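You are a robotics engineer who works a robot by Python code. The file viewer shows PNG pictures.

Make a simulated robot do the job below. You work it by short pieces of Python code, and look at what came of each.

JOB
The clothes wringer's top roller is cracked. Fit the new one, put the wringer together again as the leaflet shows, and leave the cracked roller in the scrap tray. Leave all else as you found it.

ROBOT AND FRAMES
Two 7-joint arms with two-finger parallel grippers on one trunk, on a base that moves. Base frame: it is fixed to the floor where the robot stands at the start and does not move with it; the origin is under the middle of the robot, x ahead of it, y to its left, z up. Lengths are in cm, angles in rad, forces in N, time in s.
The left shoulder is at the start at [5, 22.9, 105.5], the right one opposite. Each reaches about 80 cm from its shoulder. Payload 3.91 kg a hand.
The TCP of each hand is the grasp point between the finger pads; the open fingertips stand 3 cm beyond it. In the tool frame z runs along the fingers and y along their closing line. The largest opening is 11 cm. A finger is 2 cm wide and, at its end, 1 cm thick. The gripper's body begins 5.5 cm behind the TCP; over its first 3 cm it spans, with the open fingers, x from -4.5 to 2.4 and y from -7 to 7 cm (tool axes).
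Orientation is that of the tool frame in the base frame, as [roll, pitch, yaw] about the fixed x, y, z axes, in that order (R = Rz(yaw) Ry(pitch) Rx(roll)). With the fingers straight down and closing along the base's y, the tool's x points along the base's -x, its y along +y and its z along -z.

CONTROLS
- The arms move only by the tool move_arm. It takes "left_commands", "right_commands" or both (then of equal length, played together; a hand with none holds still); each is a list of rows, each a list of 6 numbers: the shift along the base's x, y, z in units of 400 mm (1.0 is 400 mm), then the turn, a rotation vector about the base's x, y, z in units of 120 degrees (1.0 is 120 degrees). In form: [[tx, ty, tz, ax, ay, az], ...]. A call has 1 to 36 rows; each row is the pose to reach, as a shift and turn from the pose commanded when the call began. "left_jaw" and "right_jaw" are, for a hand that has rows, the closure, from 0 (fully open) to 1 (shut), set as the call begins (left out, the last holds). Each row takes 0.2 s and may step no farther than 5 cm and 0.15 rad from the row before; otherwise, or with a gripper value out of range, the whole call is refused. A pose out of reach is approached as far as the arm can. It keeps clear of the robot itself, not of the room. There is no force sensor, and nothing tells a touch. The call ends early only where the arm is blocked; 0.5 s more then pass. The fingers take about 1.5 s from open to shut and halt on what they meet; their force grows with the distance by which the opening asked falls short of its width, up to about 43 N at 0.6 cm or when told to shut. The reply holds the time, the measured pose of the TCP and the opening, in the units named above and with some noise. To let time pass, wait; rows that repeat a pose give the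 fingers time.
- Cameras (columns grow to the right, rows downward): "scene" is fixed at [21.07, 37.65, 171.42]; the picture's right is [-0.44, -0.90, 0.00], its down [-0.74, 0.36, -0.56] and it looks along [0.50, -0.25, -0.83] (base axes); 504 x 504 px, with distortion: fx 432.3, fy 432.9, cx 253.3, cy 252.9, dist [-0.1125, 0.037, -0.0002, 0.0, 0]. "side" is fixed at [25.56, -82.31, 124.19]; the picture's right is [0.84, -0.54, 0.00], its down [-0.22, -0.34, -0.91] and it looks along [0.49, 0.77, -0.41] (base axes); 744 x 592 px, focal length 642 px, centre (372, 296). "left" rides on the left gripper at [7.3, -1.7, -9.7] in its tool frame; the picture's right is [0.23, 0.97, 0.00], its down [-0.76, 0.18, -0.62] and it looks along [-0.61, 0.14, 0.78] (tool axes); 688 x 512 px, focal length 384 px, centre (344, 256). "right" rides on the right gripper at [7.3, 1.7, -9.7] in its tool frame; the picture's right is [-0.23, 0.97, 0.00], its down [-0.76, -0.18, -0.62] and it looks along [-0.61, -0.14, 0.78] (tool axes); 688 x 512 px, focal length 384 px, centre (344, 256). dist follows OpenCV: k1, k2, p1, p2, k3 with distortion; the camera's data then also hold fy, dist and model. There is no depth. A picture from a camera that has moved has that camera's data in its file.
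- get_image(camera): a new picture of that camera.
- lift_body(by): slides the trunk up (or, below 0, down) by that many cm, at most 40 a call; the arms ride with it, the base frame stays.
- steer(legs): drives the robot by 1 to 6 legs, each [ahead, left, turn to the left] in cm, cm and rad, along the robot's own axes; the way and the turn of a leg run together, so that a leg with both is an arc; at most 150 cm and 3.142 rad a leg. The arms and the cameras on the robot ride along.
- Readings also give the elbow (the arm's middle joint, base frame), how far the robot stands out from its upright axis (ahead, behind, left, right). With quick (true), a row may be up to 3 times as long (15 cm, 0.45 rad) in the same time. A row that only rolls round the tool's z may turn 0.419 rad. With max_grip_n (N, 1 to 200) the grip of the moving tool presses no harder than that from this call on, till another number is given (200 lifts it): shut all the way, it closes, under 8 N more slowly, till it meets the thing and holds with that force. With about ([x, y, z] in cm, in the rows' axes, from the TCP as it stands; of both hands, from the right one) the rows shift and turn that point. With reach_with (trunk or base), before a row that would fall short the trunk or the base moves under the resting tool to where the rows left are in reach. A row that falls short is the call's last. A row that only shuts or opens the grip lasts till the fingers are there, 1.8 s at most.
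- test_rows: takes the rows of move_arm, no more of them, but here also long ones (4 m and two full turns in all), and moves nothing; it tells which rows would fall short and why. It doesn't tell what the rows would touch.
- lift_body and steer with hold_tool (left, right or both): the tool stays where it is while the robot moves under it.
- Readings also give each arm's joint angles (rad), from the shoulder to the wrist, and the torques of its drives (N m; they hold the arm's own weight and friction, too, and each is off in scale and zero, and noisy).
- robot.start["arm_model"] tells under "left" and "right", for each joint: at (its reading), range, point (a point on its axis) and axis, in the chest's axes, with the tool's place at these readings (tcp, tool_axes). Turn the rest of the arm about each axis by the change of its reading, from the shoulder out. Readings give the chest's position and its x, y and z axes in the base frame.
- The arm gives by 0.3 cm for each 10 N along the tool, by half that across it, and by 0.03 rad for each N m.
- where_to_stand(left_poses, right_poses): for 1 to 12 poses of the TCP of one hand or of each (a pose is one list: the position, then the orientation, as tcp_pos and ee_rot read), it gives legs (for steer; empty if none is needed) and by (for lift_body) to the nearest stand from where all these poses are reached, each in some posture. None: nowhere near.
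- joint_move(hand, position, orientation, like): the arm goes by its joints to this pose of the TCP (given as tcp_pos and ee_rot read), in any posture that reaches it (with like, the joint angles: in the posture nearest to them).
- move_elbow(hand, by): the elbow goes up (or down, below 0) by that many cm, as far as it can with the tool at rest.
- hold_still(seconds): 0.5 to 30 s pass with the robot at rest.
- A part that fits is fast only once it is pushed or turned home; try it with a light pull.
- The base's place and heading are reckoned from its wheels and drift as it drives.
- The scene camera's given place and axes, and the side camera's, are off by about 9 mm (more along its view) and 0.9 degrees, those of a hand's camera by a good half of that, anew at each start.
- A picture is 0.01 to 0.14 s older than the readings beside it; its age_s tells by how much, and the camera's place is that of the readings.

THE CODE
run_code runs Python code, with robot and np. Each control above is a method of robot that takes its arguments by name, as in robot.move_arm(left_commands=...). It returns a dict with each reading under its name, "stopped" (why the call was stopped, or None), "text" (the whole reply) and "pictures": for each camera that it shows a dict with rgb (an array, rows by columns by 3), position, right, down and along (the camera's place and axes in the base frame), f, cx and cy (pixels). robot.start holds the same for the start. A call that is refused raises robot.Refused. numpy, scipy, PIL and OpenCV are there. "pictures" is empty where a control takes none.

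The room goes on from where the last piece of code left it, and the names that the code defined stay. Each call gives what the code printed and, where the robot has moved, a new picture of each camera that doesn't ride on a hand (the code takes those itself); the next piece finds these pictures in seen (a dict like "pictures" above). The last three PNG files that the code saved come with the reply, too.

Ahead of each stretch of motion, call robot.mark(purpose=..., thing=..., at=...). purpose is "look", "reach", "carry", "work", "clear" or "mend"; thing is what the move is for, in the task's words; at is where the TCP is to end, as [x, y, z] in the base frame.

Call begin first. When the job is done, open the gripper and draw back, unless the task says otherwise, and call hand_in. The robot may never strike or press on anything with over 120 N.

Request:
begin()

```text
The code runs in /workdir/runs/start0.
time: 0.0
left_tcp_pos: [34.72, 23.12, 113.64]
left_ee_rot: [3.141, 0.001, -3.141]
left_width: 11.02
left_joint angles: [-0.237, 2.41, 0.778, 1.838, 2.459, -1.656, 0.752]
left_joint torques: [10.38, 3.04, 3.53, -4.84, 0.02, 0.07, 0.0]
left_elbow: [11.97, 42.55, 128.46]
right_tcp_pos: [40.3, -10.53, 113.25]
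right_ee_rot: [-3.141, 0.001, 3.141]
right_width: 11.01
right_joint angles: [2.04, 0.476, -1.319, 1.567, -1.112, 2.011, -1.892]
right_joint torques: [11.18, -0.17, 5.87, -2.77, -0.08, -0.03, -0.01]
right_elbow: [30.25, -35.44, 118.78]
trunk travel left (down, up): [-27.5, 22.8]
robot x, y, heading: [-0.39, 0.08, 0.002]
stands out: [44.8, 29.5, 50.0, 42.2]
chest position: [-0.03, -0.05, 105.59]
chest axes: [[1.0, 0.0, 0.0], [0.0, 1.0, 0.0], [0.0, 0.0, 1.0]]
at 0 s; pictures: scene, side
```

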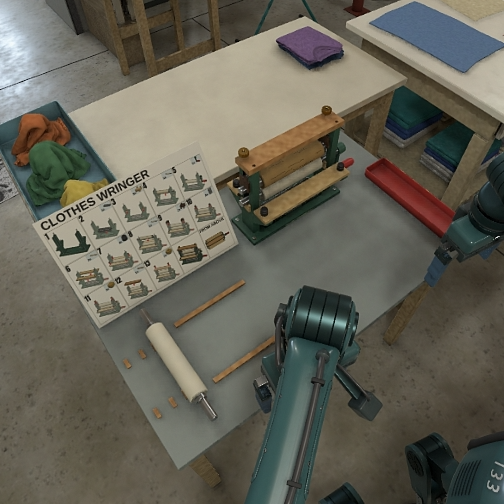

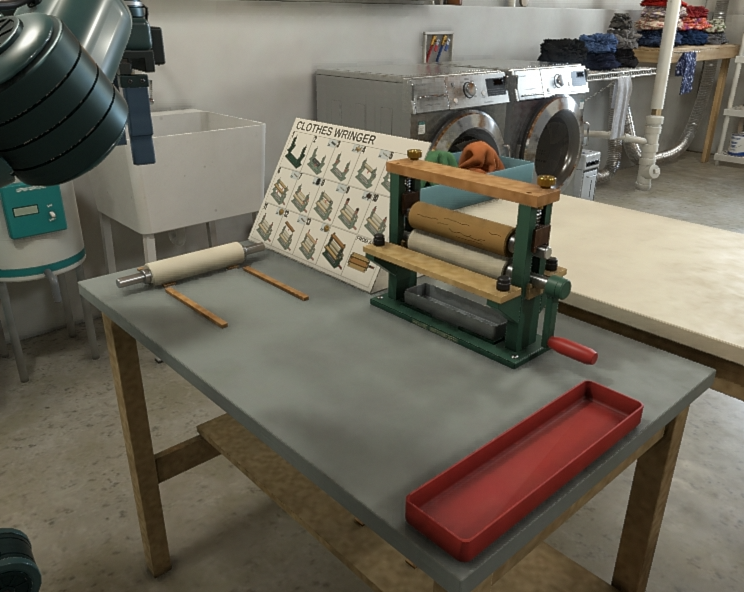

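```python
from PIL import Image
import cv2
print(robot.start.keys())
print(robot.start["arm_model"])
P={}
for c in ["scene","side","left","right"]:
    r=robot.get_image(camera=c)
    P[c]=r["pictures"][c]
    print(c,{k:v for k,v in P[c].items() if k!='rgb'})
def save(a,n,s=1,box=None):
    im=Image.fromarray(a)
    if box: im=im.crop(box)
    if s!=1: im=im.resize((int(im.width*s),int(im.height*s)),Image.BICUBIC)
    im.save(n)
save(P['left']['rgb'],'l.png',1.5)
save(P['right']['rgb'],'r.png',1.5)
save(P['scene']['rgb'],'s.png',5,(20,130,250,335))
```

```text
dict_keys(['stopped', 'text', 'time', 'left_tcp_pos', 'left_ee_rot', 'left_width', 'left_joint angles', 'left_joint torques', 'left_elbow', 'right_tcp_pos', 'right_ee_rot', 'right_width', 'right_joint angles', 'right_joint torques', 'right_elbow', 'trunk travel left (down, up)', 'robot x, y, heading', 'stands out', 'chest position', 'chest axes', 'pictures', 'arm_model'])
{'left': {'at': [-0.23754, 2.41065, 0.77789, 1.83783, 2.45987, -1.65702, 0.75259], 'range': [[-1.15192, 2.96706], [-0.40143, 2.56563], [-2.56563, 2.56563], [0.03491, 2.51327], [-2.86234, 2.86234], [-2.00713, 2.00713], [-3.00197, 3.00197]], 'point': [[5.0, 16.46, 0.0], [5.0, 22.9, 0.0], [6.63, 29.11, 6.73], [12.04, 42.55, 23.01], [19.78, 37.03, 25.39], [34.64, 23.16, 27.15], [34.64, 23.16, 21.65]], 'axis': [[0.0, -1.0, 0.0], [0.9719, 0.0, -0.2353], [-0.1752, -0.6676, -0.7236], [0.5702, 0.5304, -0.6274], [-0.7279, 0.6801, -0.0866], [-0.6827, -0.7307, -0.0004], [-0.0007, 0.0, 1.0]], 'slides': [False, False, False, False, False, False, False], 'tcp': [34.65, 23.16, 8.15], 'tool_axes': [[-1.0, -0.0012, -0.0007], [-0.0012, 1.0, 0.0], [0.0007, 0.0, -1.0]]}, 'right': {'at': [2.04099, 0.47717, -1.31929, 1.56783, -1.11195, 2.00992, -1.89264], 'range': [[-1.15192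, 2.96706], [-0.40143, 2.56563], [-2.56563, 2.56563], [0.03491, 2.51327], [-2.86234, 2.86234], [-2.00713, 2.00713], [-3.00197, 3.00197]], 'point': [[5.0, -16.46, 0.0], [5.0, -22.9, 0.0], [12.36, -27.17, 3.74], [30.11, -35.42, 13.32], [34.44, -28.1, 18.2], [40.28, -10.57, 26.86], [40.28, -10.58, 21.36]], 'axis': [[0.0, -1.0, 0.0], [0.4531, 0.0, -0.8915], [0.7918, -0.4593, 0.4025], [-0.5407, -0.221, 0.8116], [0.2862, 0.8589, 0.4246], [-0.9487, 0.3163, -0.0003], [0.0001, -0.0007, -1.0]], 'slides': [False, False, False, False, False, False, False], 'tcp': [40.28, -10.59, 7.86], 'tool_axes': [[-1.0, -0.0001, -0.0001], [-0.0001, 1.0, -0.0007], [0.0001, -0.0007, -1.0]]}}
scene {'position': array([ 21.07,  37.65, 171.42]), 'right': array([-0.4405, -0.8978,  0.    ]), 'down': array([-0.7439,  0.365 , -0.5598]), 'along': array([ 0.5026, -0.2466, -0.8286]), 'f': 432.3, 'cx': 253.3, 'cy': 252.9, 'fy': 432.9, 'dist': array([-0.1125,  0.037 , -0.0002,  0.    ,  0.    ]), 'model': 'radial', 'age_s': 0.039}
side {'position': array([ 25.56, -82.31, 124.19]), 'right': array([ 0.8433, -0.5374,  0.    ]), 'down': array([-0.2187, -0.3432, -0.9134]), 'along': array([ 0.4909,  0.7703, -0.407 ]), 'f': 642.5, 'cx': 372.0, 'cy': 296.0, 'age_s': 0.035}
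left {'position': array([ 27.18,  21.34, 123.34]), 'right': array([-2.292e-01,  9.734e-01, -1.000e-04]), 'down': array([0.7613, 0.1793, 0.6232]), 'along': array([ 0.6067,  0.1427, -0.782 ]), 'f': 383.9, 'cx': 344.0, 'cy': 256.0, 'age_s': 0.021}
right {'position': array([ 32.94,  -8.9 , 123.07]), 'right': array([ 0.2276,  0.9738, -0.002 ]), 'down': array([ 0.7598, -0.1763,  0.6258]), 'along': array([ 0.609 , -0.1439, -0.78  ]), 'f': 383.9, 'cx': 344.0, 'cy': 256.0, 'age_s': 0.025}
at 0 s; pictures: l.png, r.png, s.png
```

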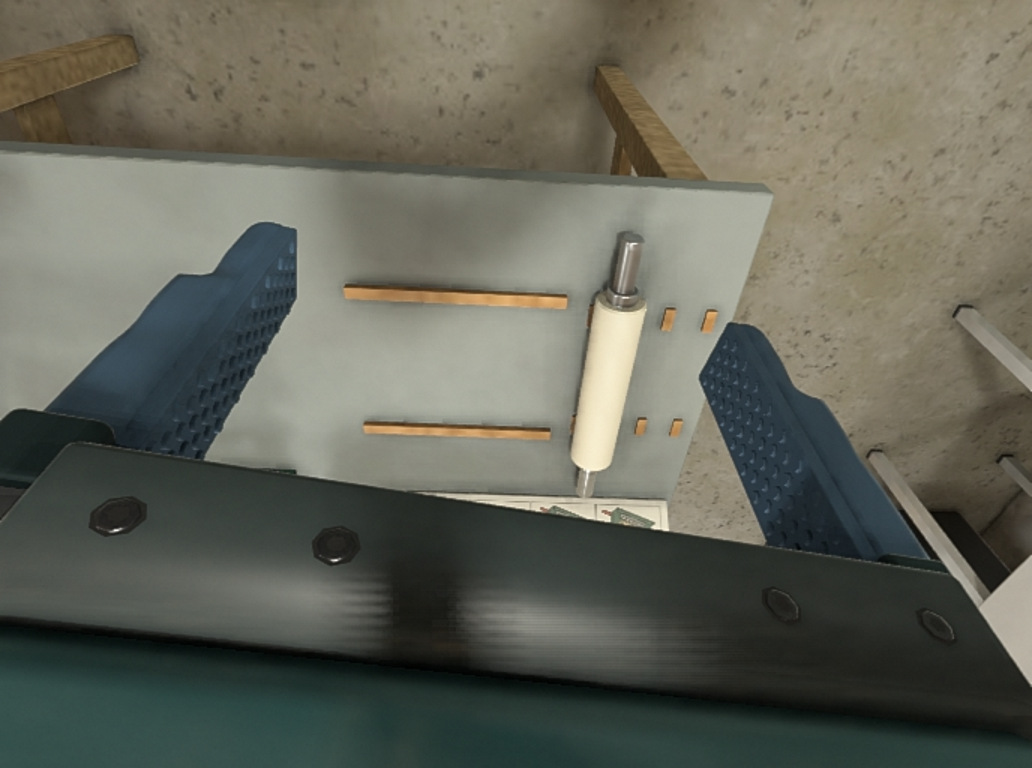

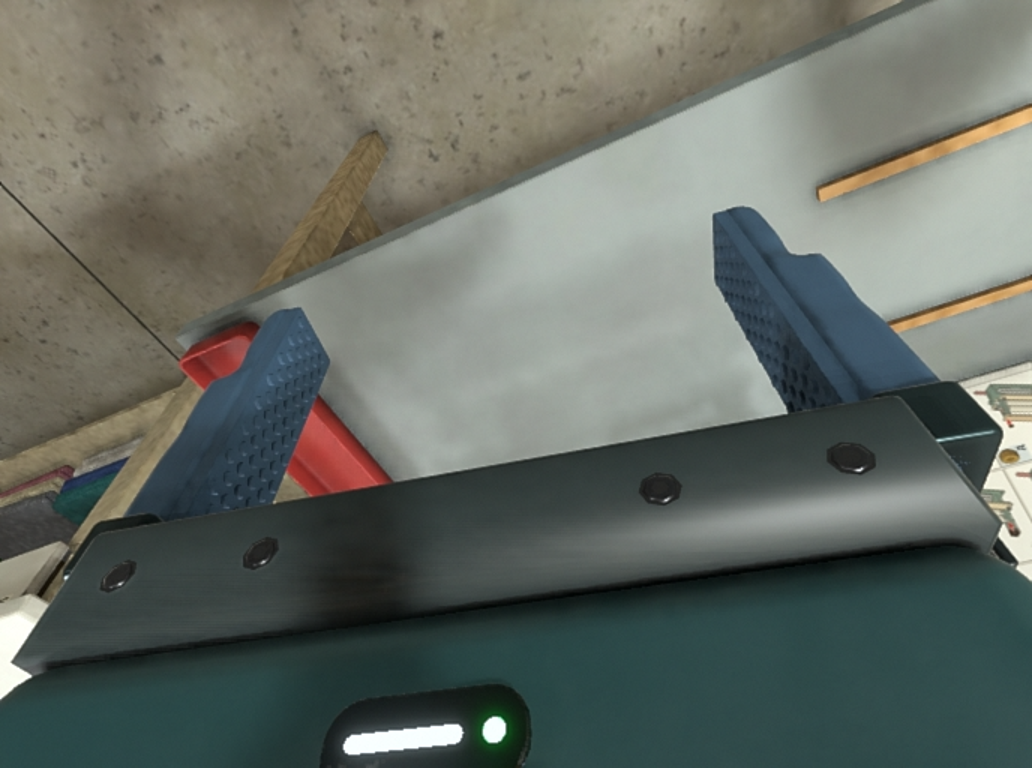

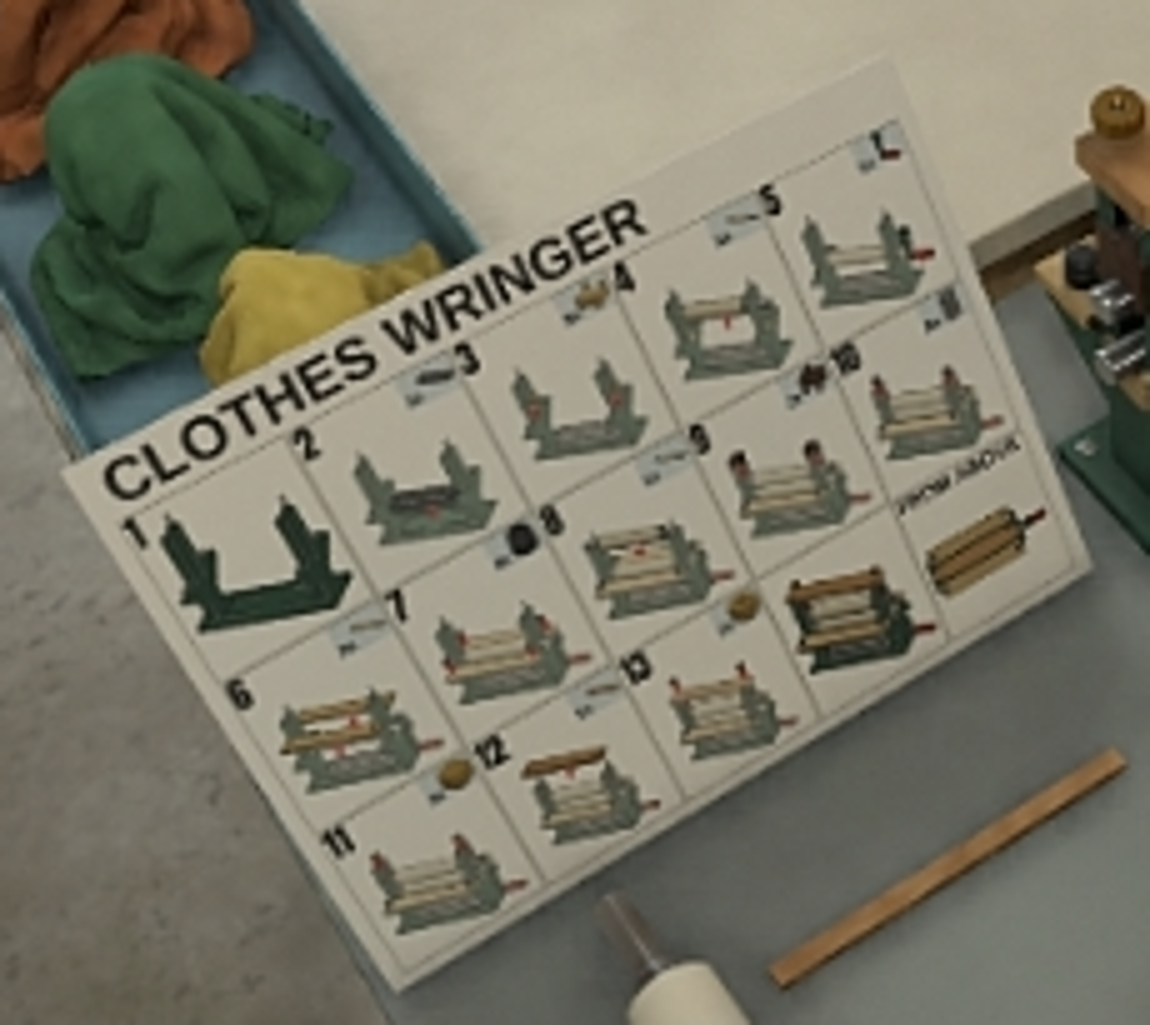

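```python
def avg(c,n=8):
    ps=[robot.get_image(camera=c)["pictures"][c] for i in range(n)]
    p=dict(ps[-1]); p['rgb']=np.mean([q['rgb'].astype(float) for q in ps],0).round().astype(np.uint8)
    return p
S=avg('scene',10); D=avg('side',10)
S0,D0=S,D
save(S['rgb'],'s.png',7,(215,90,375,255))
save(D['rgb'],'d.png',4.5,(350,130,610,380))
save(D['rgb'],'d2.png',6,(240,110,440,300))
```

```text
at 0 s; pictures: s.png, d.png, d2.png
```

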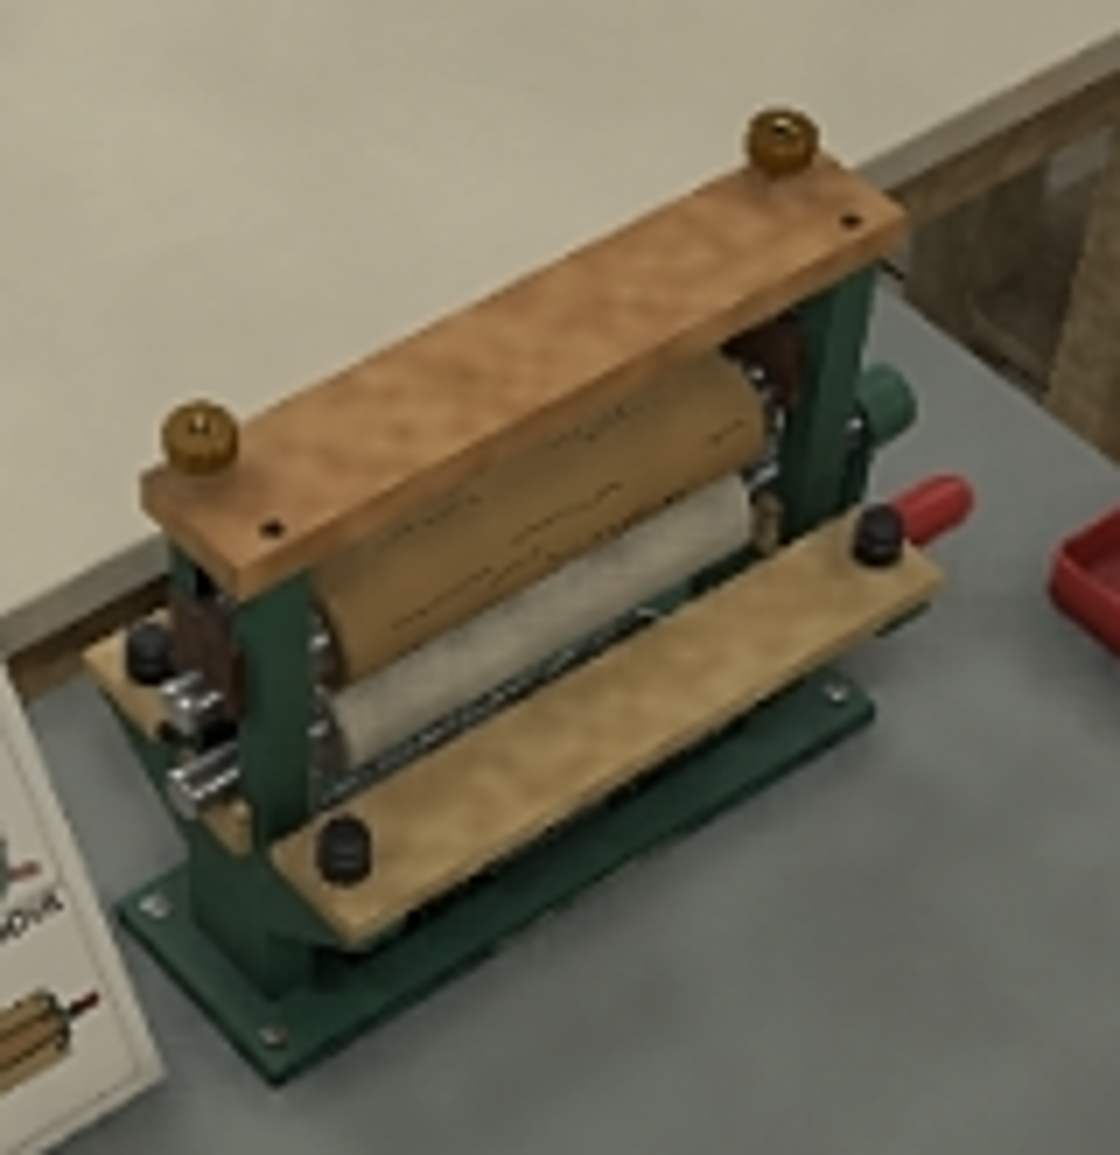

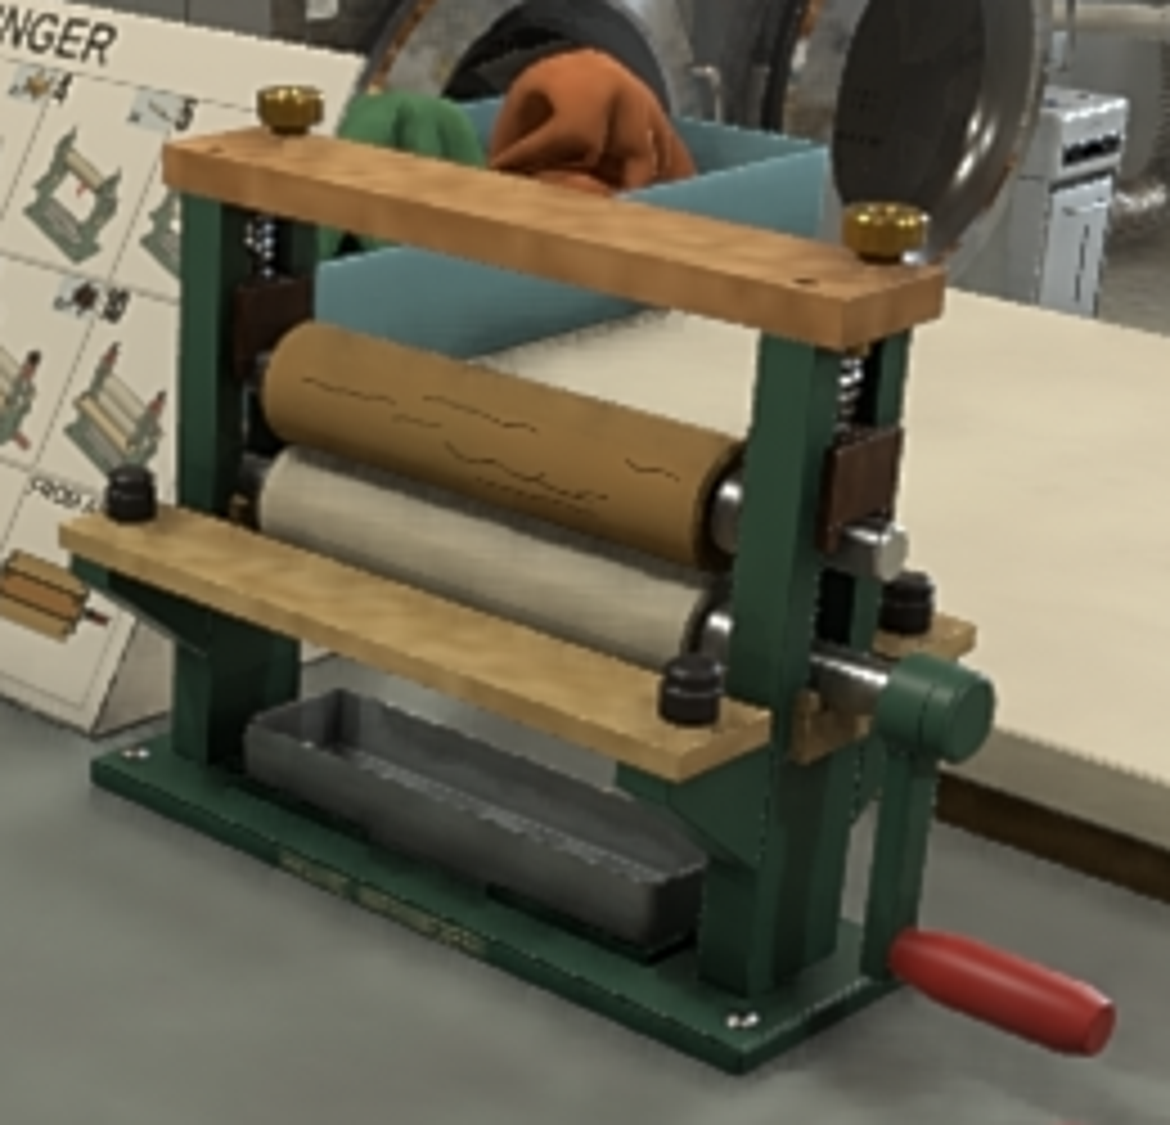

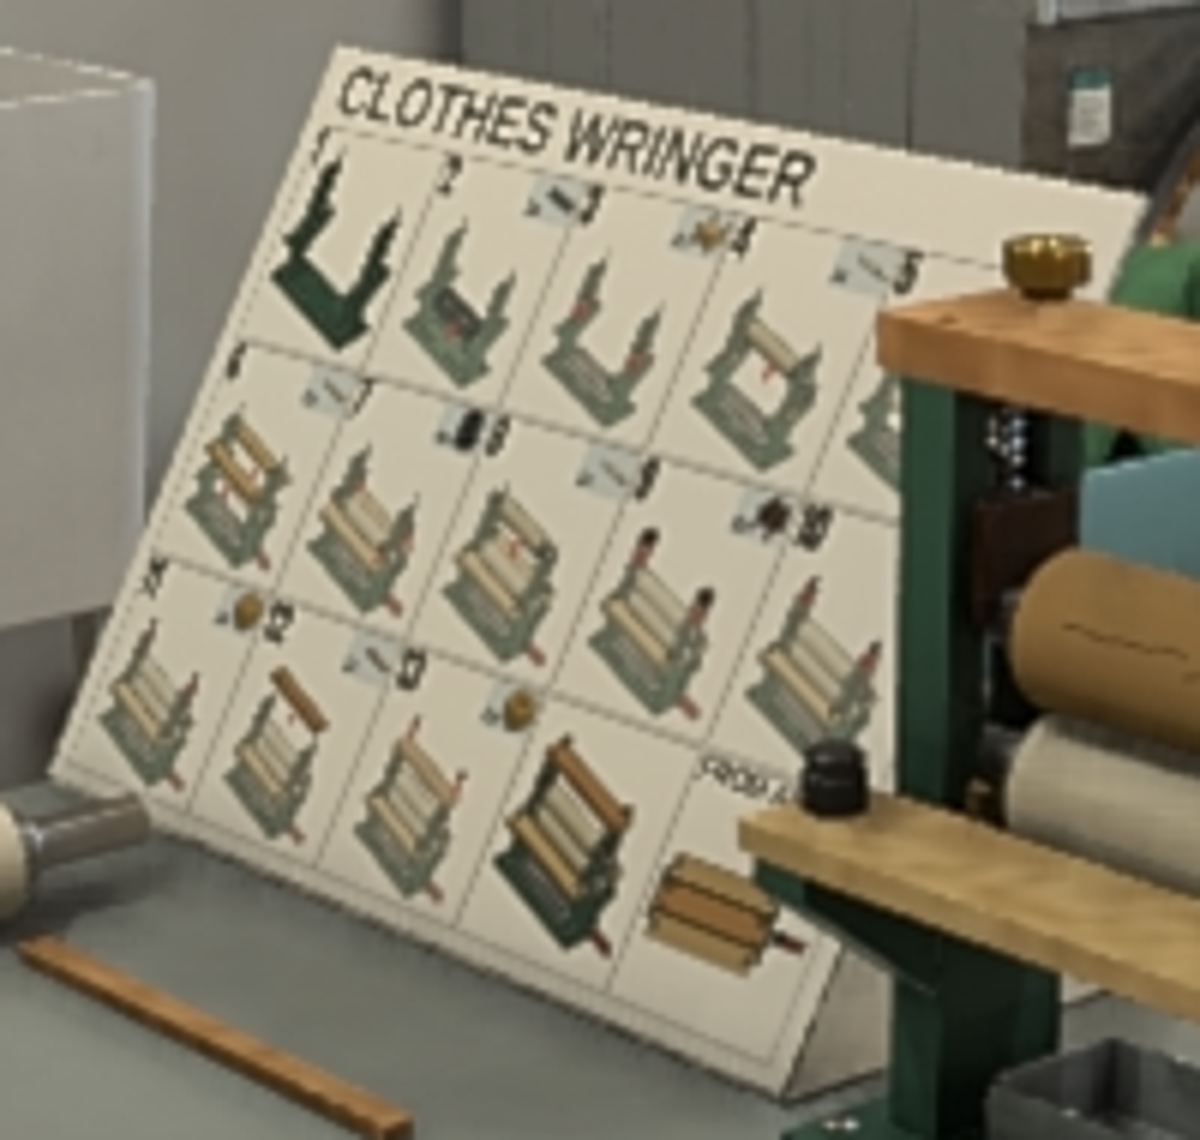

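```python
from scipy.spatial.transform import Rotation as Rot
from scipy.optimize import least_squares
np.set_printoptions(precision=2,suppress=True,linewidth=160)
def ray(p,u,v):
    fy=p.get('fy',p['f'])
    if 'dist' in p:
        K=np.array([[p['f'],0,p['cx']],[0,fy,p['cy']],[0,0,1]])
        x,y=cv2.undistortPoints(np.array([[[u,v]]],float),K,np.array(p['dist'],float))[0,0]
    else: x,y=(u-p['cx'])/p['f'],(v-p['cy'])/fy
    d=x*np.array(p['right'])+y*np.array(p['down'])+np.array(p['along'])
    return np.array(p['position'],float),d/np.linalg.norm(d)
def proj(p,X):
    X=np.array(X,float); d=X-p['position']
    z=d@p['along']; x=d@p['right']/z; y=d@p['down']/z
    if 'dist' in p:
        k1,k2,p1,p2,k3=p['dist']; r2=x*x+y*y; f=1+k1*r2+k2*r2*r2
        x,y=x*f+2*p1*x*y+p2*(r2+2*x*x),y*f+p1*(r2+2*y*y)+2*p2*x*y
    return np.stack([p['cx']+p['f']*x,p['cy']+p.get('fy',p['f'])*y],-1)
def tri(*obs):
    A=np.zeros((3,3));b=np.zeros(3);rs=[]
    for p,u,v in obs:
        o,d=ray(p,u,v);M=np.eye(3)-np.outer(d,d);A+=M;b+=M@o;rs.append((o,M))
    X=np.linalg.solve(A,b)
    return X,[round(float(np.linalg.norm(M@(X-o))),2) for o,M in rs]
def onz(p,u,v,z):
    o,d=ray(p,u,v);return o+d*(z-o[2])/d[2]
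s=lambda u,v:(S0,215+u/7,90+v/7)
d=lambda u,v:(D0,350+u/4.5,130+v/4.5)
pts={'nutL':(s(200,425),d(291,92)),'nutR':(s(783,130),d(885,210)),
'holeL':(s(272,528),d(217,150)),'holeR':(s(851,220),d(805,281)),
'barFL':(s(238,574),d(164,145)),'barFR':(s(905,215),d(842,302)),
'knobFL':(s(345,835),d(130,472)),'knobFR':(s(880,520),d(692,662)),
'screwFL':(s(273,1035),d(135,752)),'screwFR':(s(837,692),d(741,1020)),
'boardFL':(s(352,925),d(60,524)),'boardFR':(s(941,572),d(680,752)),
'baseFLbot':(s(277,1088),d(92,785)),'baseFRbot':(s(874,720),d(741,1075)),
'handle':(s(965,497),d(1100,1025))}
for k,v in pts.items(): print(k,*tri(*v))
save(S0['rgb'],'s.png',4,(80,260,330,490))
save(D0['rgb'],'d.png',4,(60,220,330,350))
save(D0['rgb'],'d2.png',3,(380,350,730,592))
```

```text
nutL [ 90.26   6.24 102.12] [0.39, 0.39]
nutR [ 94.83 -19.44 102.3 ] [0.29, 0.29]
holeL [ 86.36   5.49 100.52] [0.41, 0.41]
holeR [ 90.91 -20.12 100.76] [0.24, 0.24]
barFL [ 85.15   7.34 100.44] [0.51, 0.51]
barFR [ 90.43 -22.17 100.64] [0.24, 0.24]
knobFL [82.05  4.75 89.  ] [0.43, 0.43]
knobFR [ 86.76 -20.85  89.17] [0.29, 0.29]
screwFL [83.66  6.81 76.26] [0.45, 0.45]
screwFR [ 88.9  -22.52  76.41] [0.22, 0.22]
boardFL [79.56  5.7  87.15] [0.38, 0.38]
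boardFR [ 84.75 -22.74  87.28] [0.24, 0.24]
baseFLbot [82.05  7.42 75.  ] [0.39, 0.39]
baseFRbot [ 87.72 -23.83  75.28] [0.28, 0.28]
handle [ 94.44 -32.22  79.07] [0.34, 0.34]
at 0 s; pictures: s.png, d.png, d2.png
```

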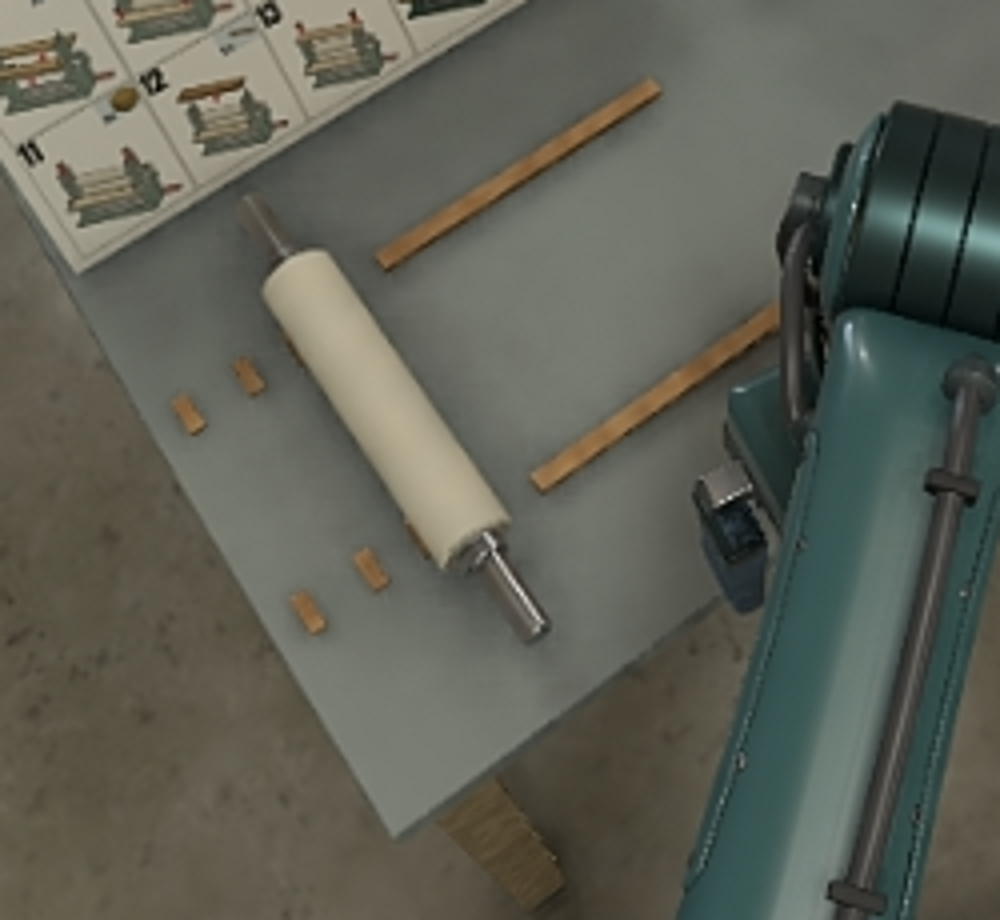

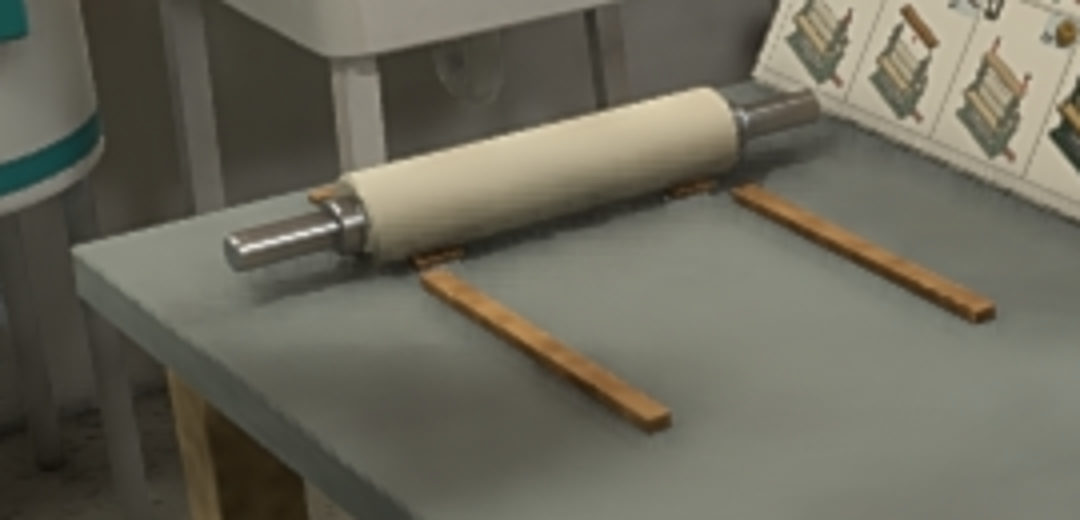

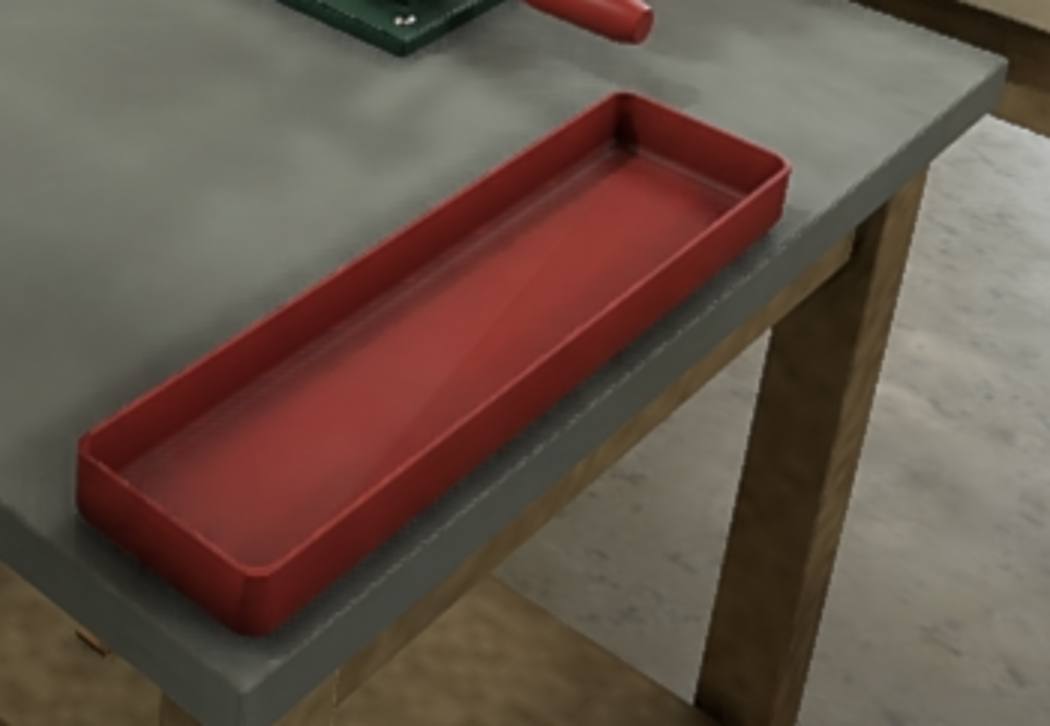

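```python
s=lambda u,v:(S0,80+u/4,260+v/4)
d=lambda u,v:(D0,60+u/4,220+v/4)
L0,R0=P['left'],P['right']
l=lambda u,v:(L0,u/1.5,v/1.5)
r=lambda u,v:(R0,u/1.5,v/1.5)
d2=lambda u,v:(D0,380+u/3,350+v/3)
pts={'tblFL':(s(397,838),d(73,250),l(773,194)),
'axNear':(s(538,630),d(232,254),l(631,238)),
'axFar':(s(250,203),d(815,105)),
'slat1R':(s(655,86),d(985,308),l(364,427)),
'slat1L':(s(382,259),d(742,187),l(550,433)),
'slat2L':(s(537,481),d(430,271),l(567,301)),
'slat2R':(d(660,414),l(345,291),r(818,191)),
'ch1':(s(188,412),l(677,427)),'ch2':(s(247,373),l(641,426)),'ch3':(s(307,610),l(710,320)),'ch4':(s(370,567),l(669,319)),
'tblFR':(d2(247,692),r(180,344)),
}
for k,v in pts.items(): print(k,*tri(*v))
for n,(u,v) in dict(a=(80,440),b=(255,578),c=(793,165),d=(622,90)).items():
    print(n,onz(*d2(u,v),78.5))
for n,(u,v) in dict(b=(255,636),tbr=(1007,60),tfr=(247,692)).items():
    print(n,onz(*d2(u,v),75.2))
print('leaflet', onz(S0,100,328,75),onz(S0,238,244,75), tri((S0,32.5,223),(D0,296,118)),tri((S0,197,141),(D0,432,143)))
```

```text
tblFL [38.92 46.3  75.45] [0.96, 0.46, 0.52]
axNear [44.56 35.47 77.85] [0.64, 0.25, 0.4]
axFar [75.77 41.18 77.08] [0.74, 0.74]
slat1R [72.95 15.01 76.06] [0.79, 0.28, 0.56]
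slat1L [69.28 35.19 76.05] [0.75, 0.37, 0.43]
slat2L [52.5  32.24 76.31] [0.66, 0.34, 0.34]
slat2R [56.2  11.75 76.16] [0.37, 0.48, 0.82]
ch1 [64.24 48.43 77.22] [0.55, 0.55]
ch2 [64.98 44.57 77.26] [0.54, 0.54]
ch3 [50.97 46.13 76.81] [0.53, 0.53]
ch4 [51.56 42.17 77.18] [0.53, 0.53]
tblFR [ 57.06 -49.42  75.19] [0.47, 0.47]
a [ 56.45 -40.46  78.5 ]
b [ 57.46 -48.49  78.5 ]
c [ 91.52 -42.93  78.5 ]
d [ 90.22 -34.98  78.5 ]
b [ 58.16 -47.97  75.2 ]
tbr [113.25 -39.91  75.2 ]
tfr [ 56.5  -49.56  75.2 ]
leaflet [76.19 52.39 75.  ] [84.02 11.41 75.  ] (array([ 92.07,  55.42, 101.02]), [0.56, 0.56]) (array([ 99.88,  14.21, 100.95]), [0.63, 0.63])
at 0 s; pictures: none, as the robot has not moved
```

```python
th=np.radians(10.3); U=np.array([np.cos(th),np.sin(th),0]); V=np.array([-np.sin(th),np.cos(th),0]); Z=np.array([0,0,1.])
def uv(X): X=np.array(X,float); return np.array([X@U,X@V,X[2]])
def xy(u,v,z): return u*U+v*V+z*Z
g=lambda a,k=0.7:(255*(a/255.)**k).astype(np.uint8)
save(g(S0['rgb']),'s.png',4,(250,250,504,504))
save(g(D0['rgb']),'d.png',1.7,(0,0,744,592))
for k,v in pts.items(): print(k,uv(tri(*v)[0]))
def eul(R): return Rot.from_matrix(R).as_euler('xyz').tolist()
Rdown=np.array([[-1,0,0],[0,1,0],[0,0,-1.]])
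Rt=Rot.from_euler('z',th).as_matrix()@Rdown
lp=[list(xy(90,-10,102))+eul(Rt),list(xy(88,-10,110))+eul(Rt),list(xy(88,-10,94))+eul(Rt)]
rp=[list(xy(90,-36,102))+eul(Rt),list(xy(88,-36,110))+eul(Rt),list(xy(88,-36,94))+eul(Rt)]
print(robot.where_to_stand(left_poses=lp,right_poses=rp))
```

```text
tblFL [46.57 38.6  75.45]
axNear [50.19 26.93 77.85]
axFar [81.91 26.97 77.08]
slat1R [74.46  1.73 76.06]
slat1L [74.46 22.24 76.05]
slat2L [57.42 22.33 76.31]
slat2R [57.4   1.51 76.16]
ch1 [71.86 36.17 77.22]
ch2 [71.9  32.24 77.26]
ch3 [58.4  36.28 76.81]
ch4 [58.27 32.27 77.18]
tblFR [ 47.31 -58.83  75.19]
{'stopped': None, 'text': 'legs: None\nby: None', 'legs': None, 'by': None, 'pictures': {}}
at 0 s; pictures: scene, side, s.png, d.png
```

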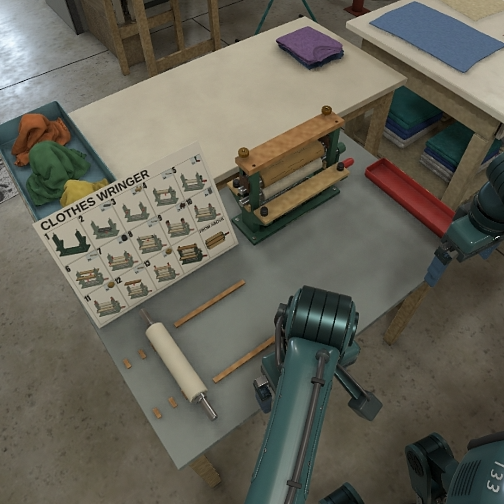

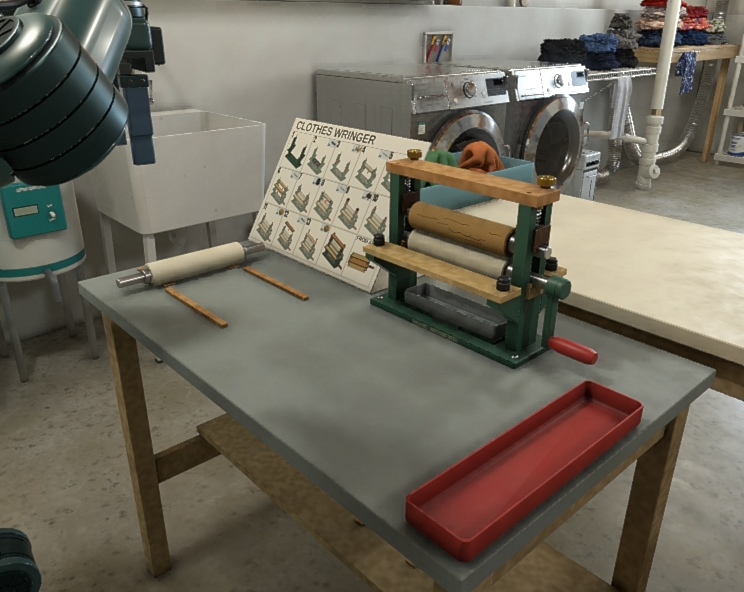

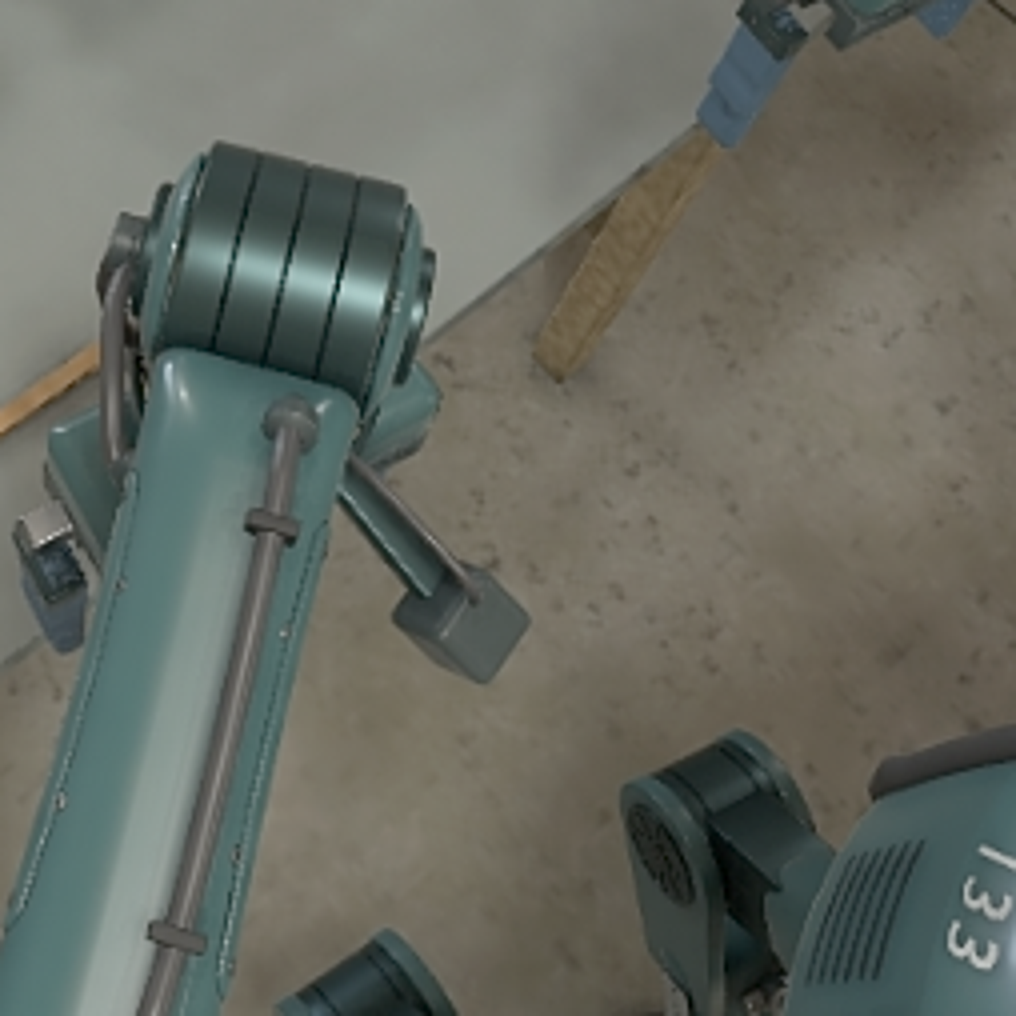

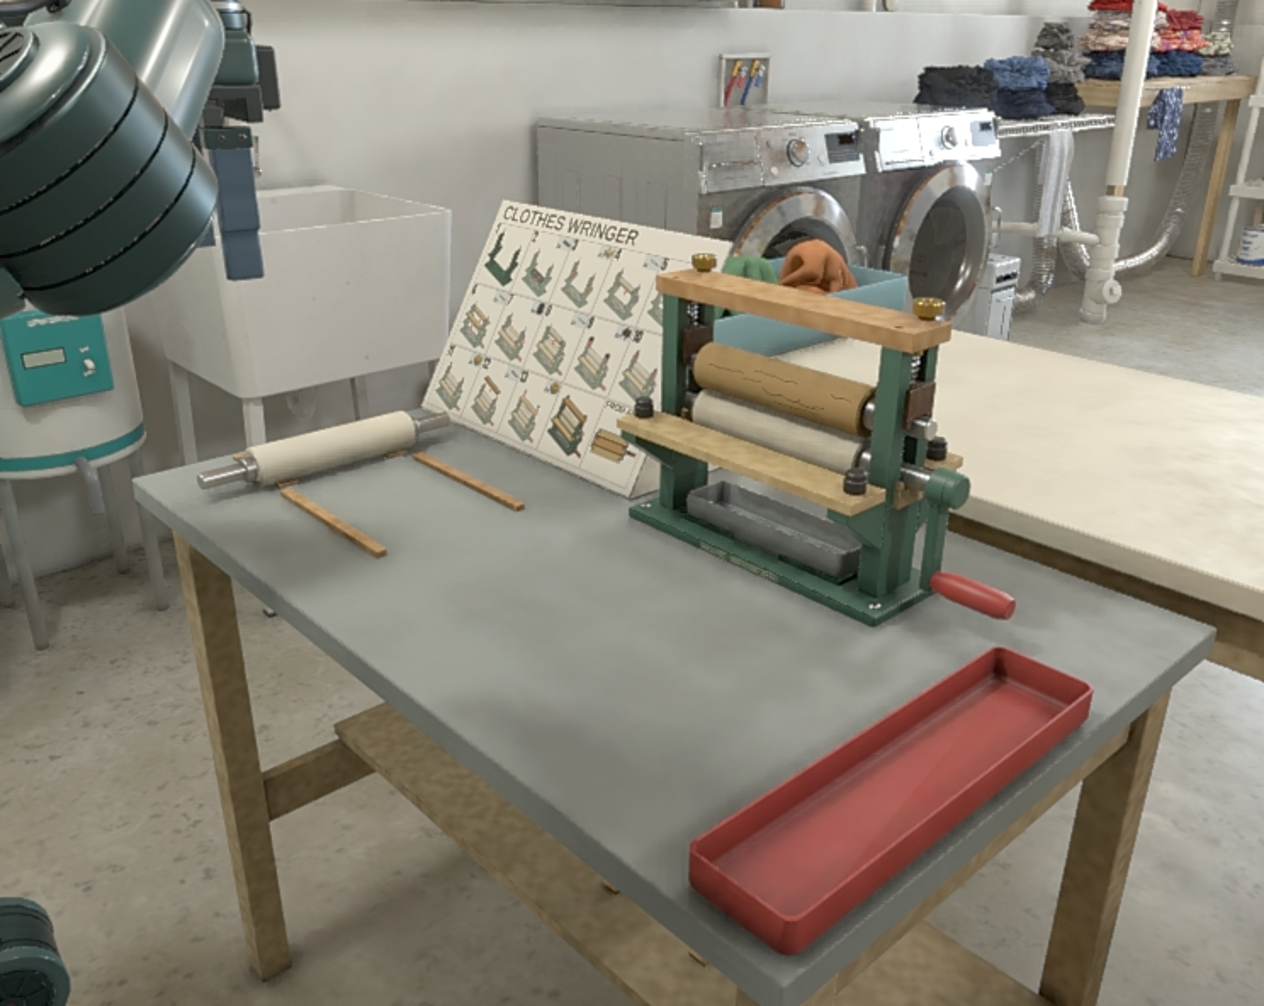

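```python
print('knee?',tri((S0,250+360/4,250+990/4),(D0,15/1.7,950/1.7)), tri((S0,250+720/4,250+790/4),(D0,15/1.7,950/1.7)))
for z in (30,40,50,60): print(z,onz(S0,250+690/4,250+750/4,z),onz(S0,250+340/4,250+955/4,z), onz(D0,68/1.7,970/1.7,z))
for z in (90,100,110): print('chest',z,onz(S0,250+880/4,250+765/4,z),onz(S0,250+1010/4,250+728/4,z))
print('leg',uv(onz(D0,270/1.7,980/1.7,0)),uv(onz(S0,250+560/4,250+382/4,0)),uv(onz(S0,213,487,0)))
for z in (15,20,25,30): print('shelf',z,uv(onz(D0,335/1.7,723/1.7,z)),uv(onz(D0,665/1.7,965/1.7,z)))
def Rtool(yaw=0,pitch=0):
    # yaw about vertical relative to table frame; pitch: fingers lean forward (+u)
    return Rot.from_euler('z',th+np.radians(yaw)).as_matrix()@Rot.from_euler('y',-np.radians(pitch)).as_matrix()@Rdown
for pit in (0,15,30,45):
    R=Rtool(0,pit)
    lp=[list(xy(90,-10,102))+eul(R),list(xy(88,-10,110))+eul(R),list(xy(88,-10,94))+eul(R)]
    rp=[list(xy(90,-36,102))+eul(R),list(xy(88,-36,110))+eul(R),list(xy(88,-36,94))+eul(R)]
    print(pit,'both',robot.where_to_stand(left_poses=lp,right_poses=rp)['text'].replace('\n',' '))
    print(pit,'left',robot.where_to_stand(left_poses=lp)['text'].replace('\n',' '))
    print(pit,'right',robot.where_to_stand(right_poses=rp)['text'].replace('\n',' '))
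```

```text
knee? (array([18.  , 13.51, 44.08]), [0.16, 0.16]) (array([18.68, -8.14, 62.19]), [0.91, 0.91])
30 [ 20.37 -21.43  30.  ] [20.56 10.93 30.  ] [21.03 24.16 30.  ]
40 [ 20.42 -17.25  40.  ] [20.6  12.82 40.  ] [21.51 12.86 40.  ]
50 [ 20.47 -13.07  50.  ] [20.64 14.71 50.  ] [21.99  1.55 50.  ]
60 [20.52 -8.9  60.  ] [20.67 16.6  60.  ] [22.47 -9.75 60.  ]
chest 90 [15.95 -3.8  90.  ] [ 14.26 -10.39  90.  ]
chest 100 [ 16.58   1.29 100.  ] [ 15.1   -4.49 100.  ]
chest 110 [ 17.21   6.38 110.  ] [ 15.93   1.41 110.  ]
leg [49.98 32.4   0.  ] [ 48.12 -54.04   0.  ] [47.73 36.3   0.  ]
shelf 15 [77.95 61.38 15.  ] [ 82.8  -13.47  15.  ]
shelf 20 [74.86 54.65 20.  ] [ 79.48 -16.78  20.  ]
shelf 25 [71.76 47.93 25.  ] [ 76.17 -20.08  25.  ]
shelf 30 [68.67 41.2  30.  ] [ 72.86 -23.38  30.  ]
0 both legs: None by: None
0 left legs: [[30.0, -22.5, 0.0], [0.0, 0.0, -0.524]] by: 0.0
0 right legs: [[30.0, -22.5, 0.0], [0.0, 0.0, 1.047]] by: 0.0
15 both legs: [[30.0, -15.0, 0.0], [0.0, 0.0, 0.262]] by: 10.0
15 left legs: [[30.0, -7.5, 0.0], [0.0, 0.0, -0.262]] by: 0.0
15 right legs: [[30.0, 0.0, 0.0], [0.0, 0.0, 0.524]] by: 0.0
30 both legs: [[30.0, -15.0, 0.0], [0.0, 0.0, 0.262]] by: 10.0
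30 left legs: [[30.0, -15.0, 0.0]] by: 0.0
30 right legs: [[30.0, 0.0, 0.0], [0.0, 0.0, 0.262]] by: 0.0
45 both legs: [[30.0, 0.0, 0.0]] by: 0.0
45 left legs: [[30.0, 0.0, 0.0]] by: 0.0
45 right legs: [[30.0, 0.0, 0.0]] by: 0.0
at 0 s; pictures: scene, side
```

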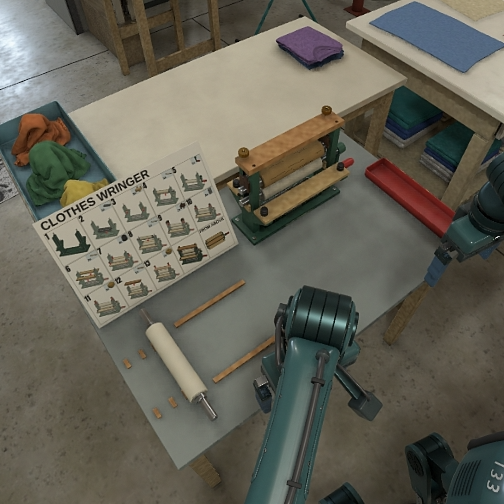

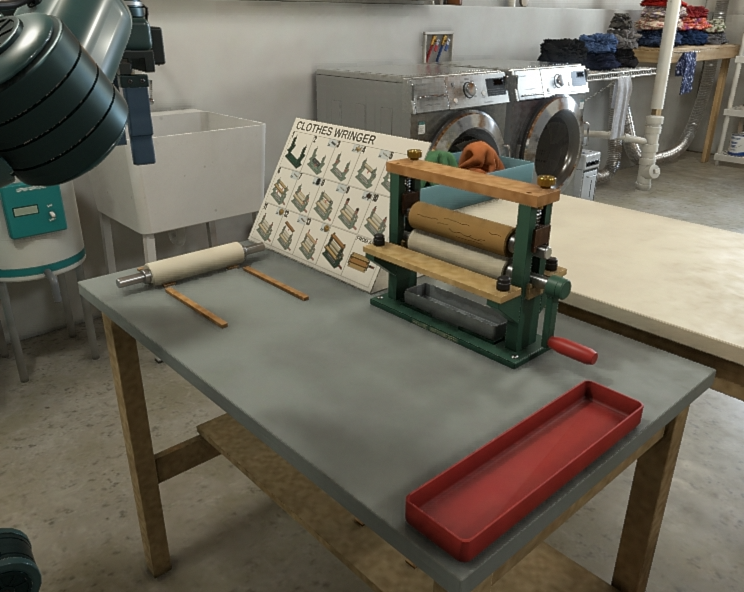

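```python
def rd():
    return robot.get_image(camera='side')
r0=rd(); print([k for k in r0.keys()])
tgt=xy(23,-23,0)
robot.mark(purpose="reach",thing="clothes wringer",at=list(xy(58,0,127.6)))
r=robot.lift_body(by=14); print(r['text'])
x0,y0,h0=0,0,0
dth=th-h0
dv=Rot.from_euler('z',-dth/2).as_matrix()@(tgt-np.array([x0,y0,0]))/np.sinc(dth/2/np.pi)
print(dv)
r=robot.steer(legs=[[float(dv[0]),float(dv[1]),float(dth)]]); print(r['text'])
```

```text
['stopped', 'text', 'taken', 'pictures']
time: 2.3
left_tcp_pos: [34.58, 23.09, 127.54]
left_ee_rot: [3.141, 0.001, -3.141]
left_width: 11.02
left_joint angles: [-0.237, 2.41, 0.777, 1.838, 2.461, -1.656, 0.752]
left_joint torques: [10.68, 3.39, 4.06, -4.98, 0.06, -0.07, -0.04]
left_elbow: [11.98, 42.91, 142.22]
right_tcp_pos: [40.34, -10.7, 127.28]
right_ee_rot: [-3.141, 0.001, 3.141]
right_width: 11.01
right_joint angles: [2.044, 0.478, -1.323, 1.567, -1.11, 2.009, -1.894]
right_joint torques: [11.01, -0.46, 5.92, -3.18, -0.07, 0.01, -0.02]
right_elbow: [30.1, -35.15, 132.78]
trunk travel left (down, up): [-41.5, 8.8]
robot x, y, heading: [-0.39, 0.08, 0.002]
stands out: [44.8, 29.5, 50.0, 42.2]
chest position: [-0.02, 0.13, 119.46]
chest axes: [[1.0, 0.0, -0.0002], [0.0, 1.0, 0.0], [0.0002, 0.0, 1.0]]
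[ 25.01 -20.87   0.  ]
time: 5.0
left_tcp_pos: [56.12, 10.21, 127.61]
left_ee_rot: [-3.14, -0.001, -2.969]
left_width: 11.02
left_joint angles: [-0.236, 2.412, 0.778, 1.838, 2.461, -1.658, 0.752]
left_joint torques: [10.54, 2.35, 3.55, -4.77, 0.01, 0.07, 0.03]
left_elbow: [30.58, 25.25, 142.56]
right_tcp_pos: [67.55, -22.11, 127.34]
right_ee_rot: [-3.141, 0.002, -2.971]
right_width: 11.01
right_joint angles: [2.044, 0.478, -1.323, 1.567, -1.11, 2.009, -1.894]
right_joint torques: [11.32, -0.3, 5.4, -3.0, -0.09, -0.09, 0.03]
right_elbow: [61.8, -48.35, 132.57]
trunk travel left (down, up): [-41.4, 8.9]
robot x, y, heading: [26.06, -18.44, 0.166]
stands out: [44.8, 29.5, 50.0, 42.2]
chest position: [26.02, -18.67, 119.38]
chest axes: [[0.9853, 0.1707, -0.0003], [-0.1707, 0.9853, 0.0001], [0.0003, 0.0, 1.0]]
at 5 s; pictures: scene, side
```

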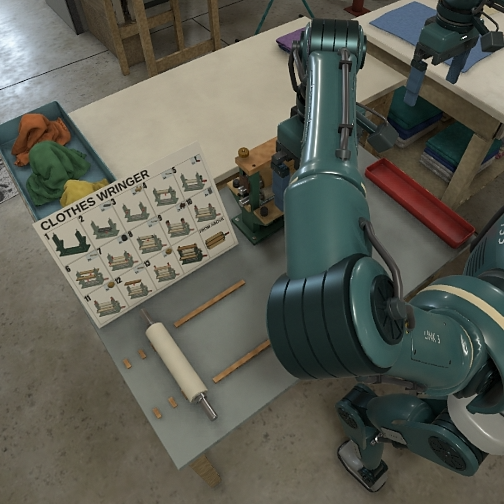

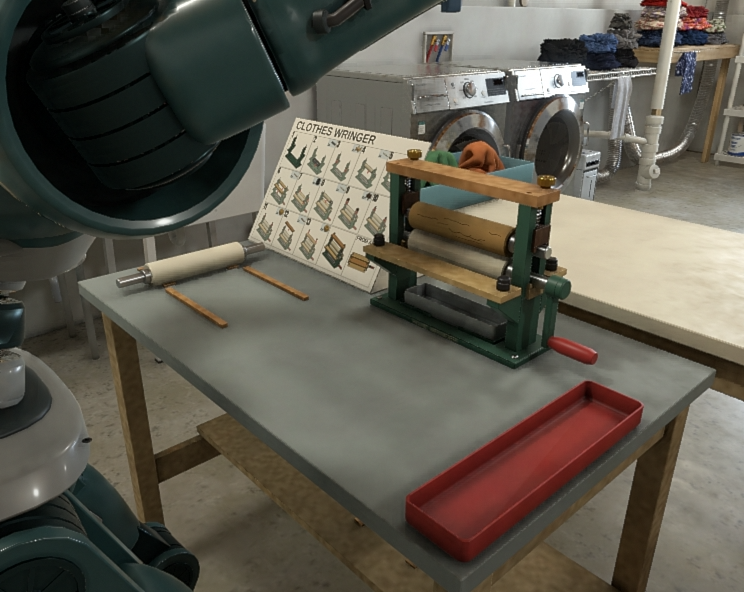

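```python
def onplane(p,u,v,n,c):
    o,dd=ray(p,u,v); n=np.array(n,float); return o+dd*(c-o@n)/(dd@n)
D=seen['side']; S=seen['scene']
for px in [(88,445),(80,405),(22,350),(92,470),(198,565),(130,510)]:
    print(px,[uv(onplane(D,*px,V,vv)) for vv in (-13,-23,-33)])
print(uv([26.05,-18.6,0]))
L1=avg('left',4);R1=avg('right',4)
save(L1['rgb'],'l.png',1.5);save(R1['rgb'],'r.png',1.5)
print(L1['position'],R1['position'])
```

```text
(88, 445) [array([ 29.13, -13.  ,  74.37]), array([ 26.56, -23.  ,  81.24]), array([ 23.98, -33.  ,  88.1 ])]
(80, 405) [array([ 29.22, -13.  ,  80.27]), array([ 26.63, -23.  ,  86.32]), array([ 24.04, -33.  ,  92.38])]
(22, 350) [array([ 24.57, -13.  ,  89.62]), array([ 22.62, -23.  ,  94.38]), array([ 20.67, -33.  ,  99.15])]
(92, 470) [array([ 28.96, -13.  ,  70.57]), array([ 26.41, -23.  ,  77.96]), array([ 23.85, -33.  ,  85.35])]
(198, 565) [array([ 40.91, -13.  ,  45.64]), array([ 36.71, -23.  ,  56.46]), array([ 32.51, -33.  ,  67.29])]
(130, 510) [array([ 32.58, -13.  ,  61.76]), array([ 29.52, -23.  ,  70.37]), array([ 26.47, -33.  ,  78.97])]
[ 22.3  -22.96   0.  ]
[ 49.22   7.23 137.34] [ 59.99 -21.58 137.02]
at 5 s; pictures: l.png, r.png
```

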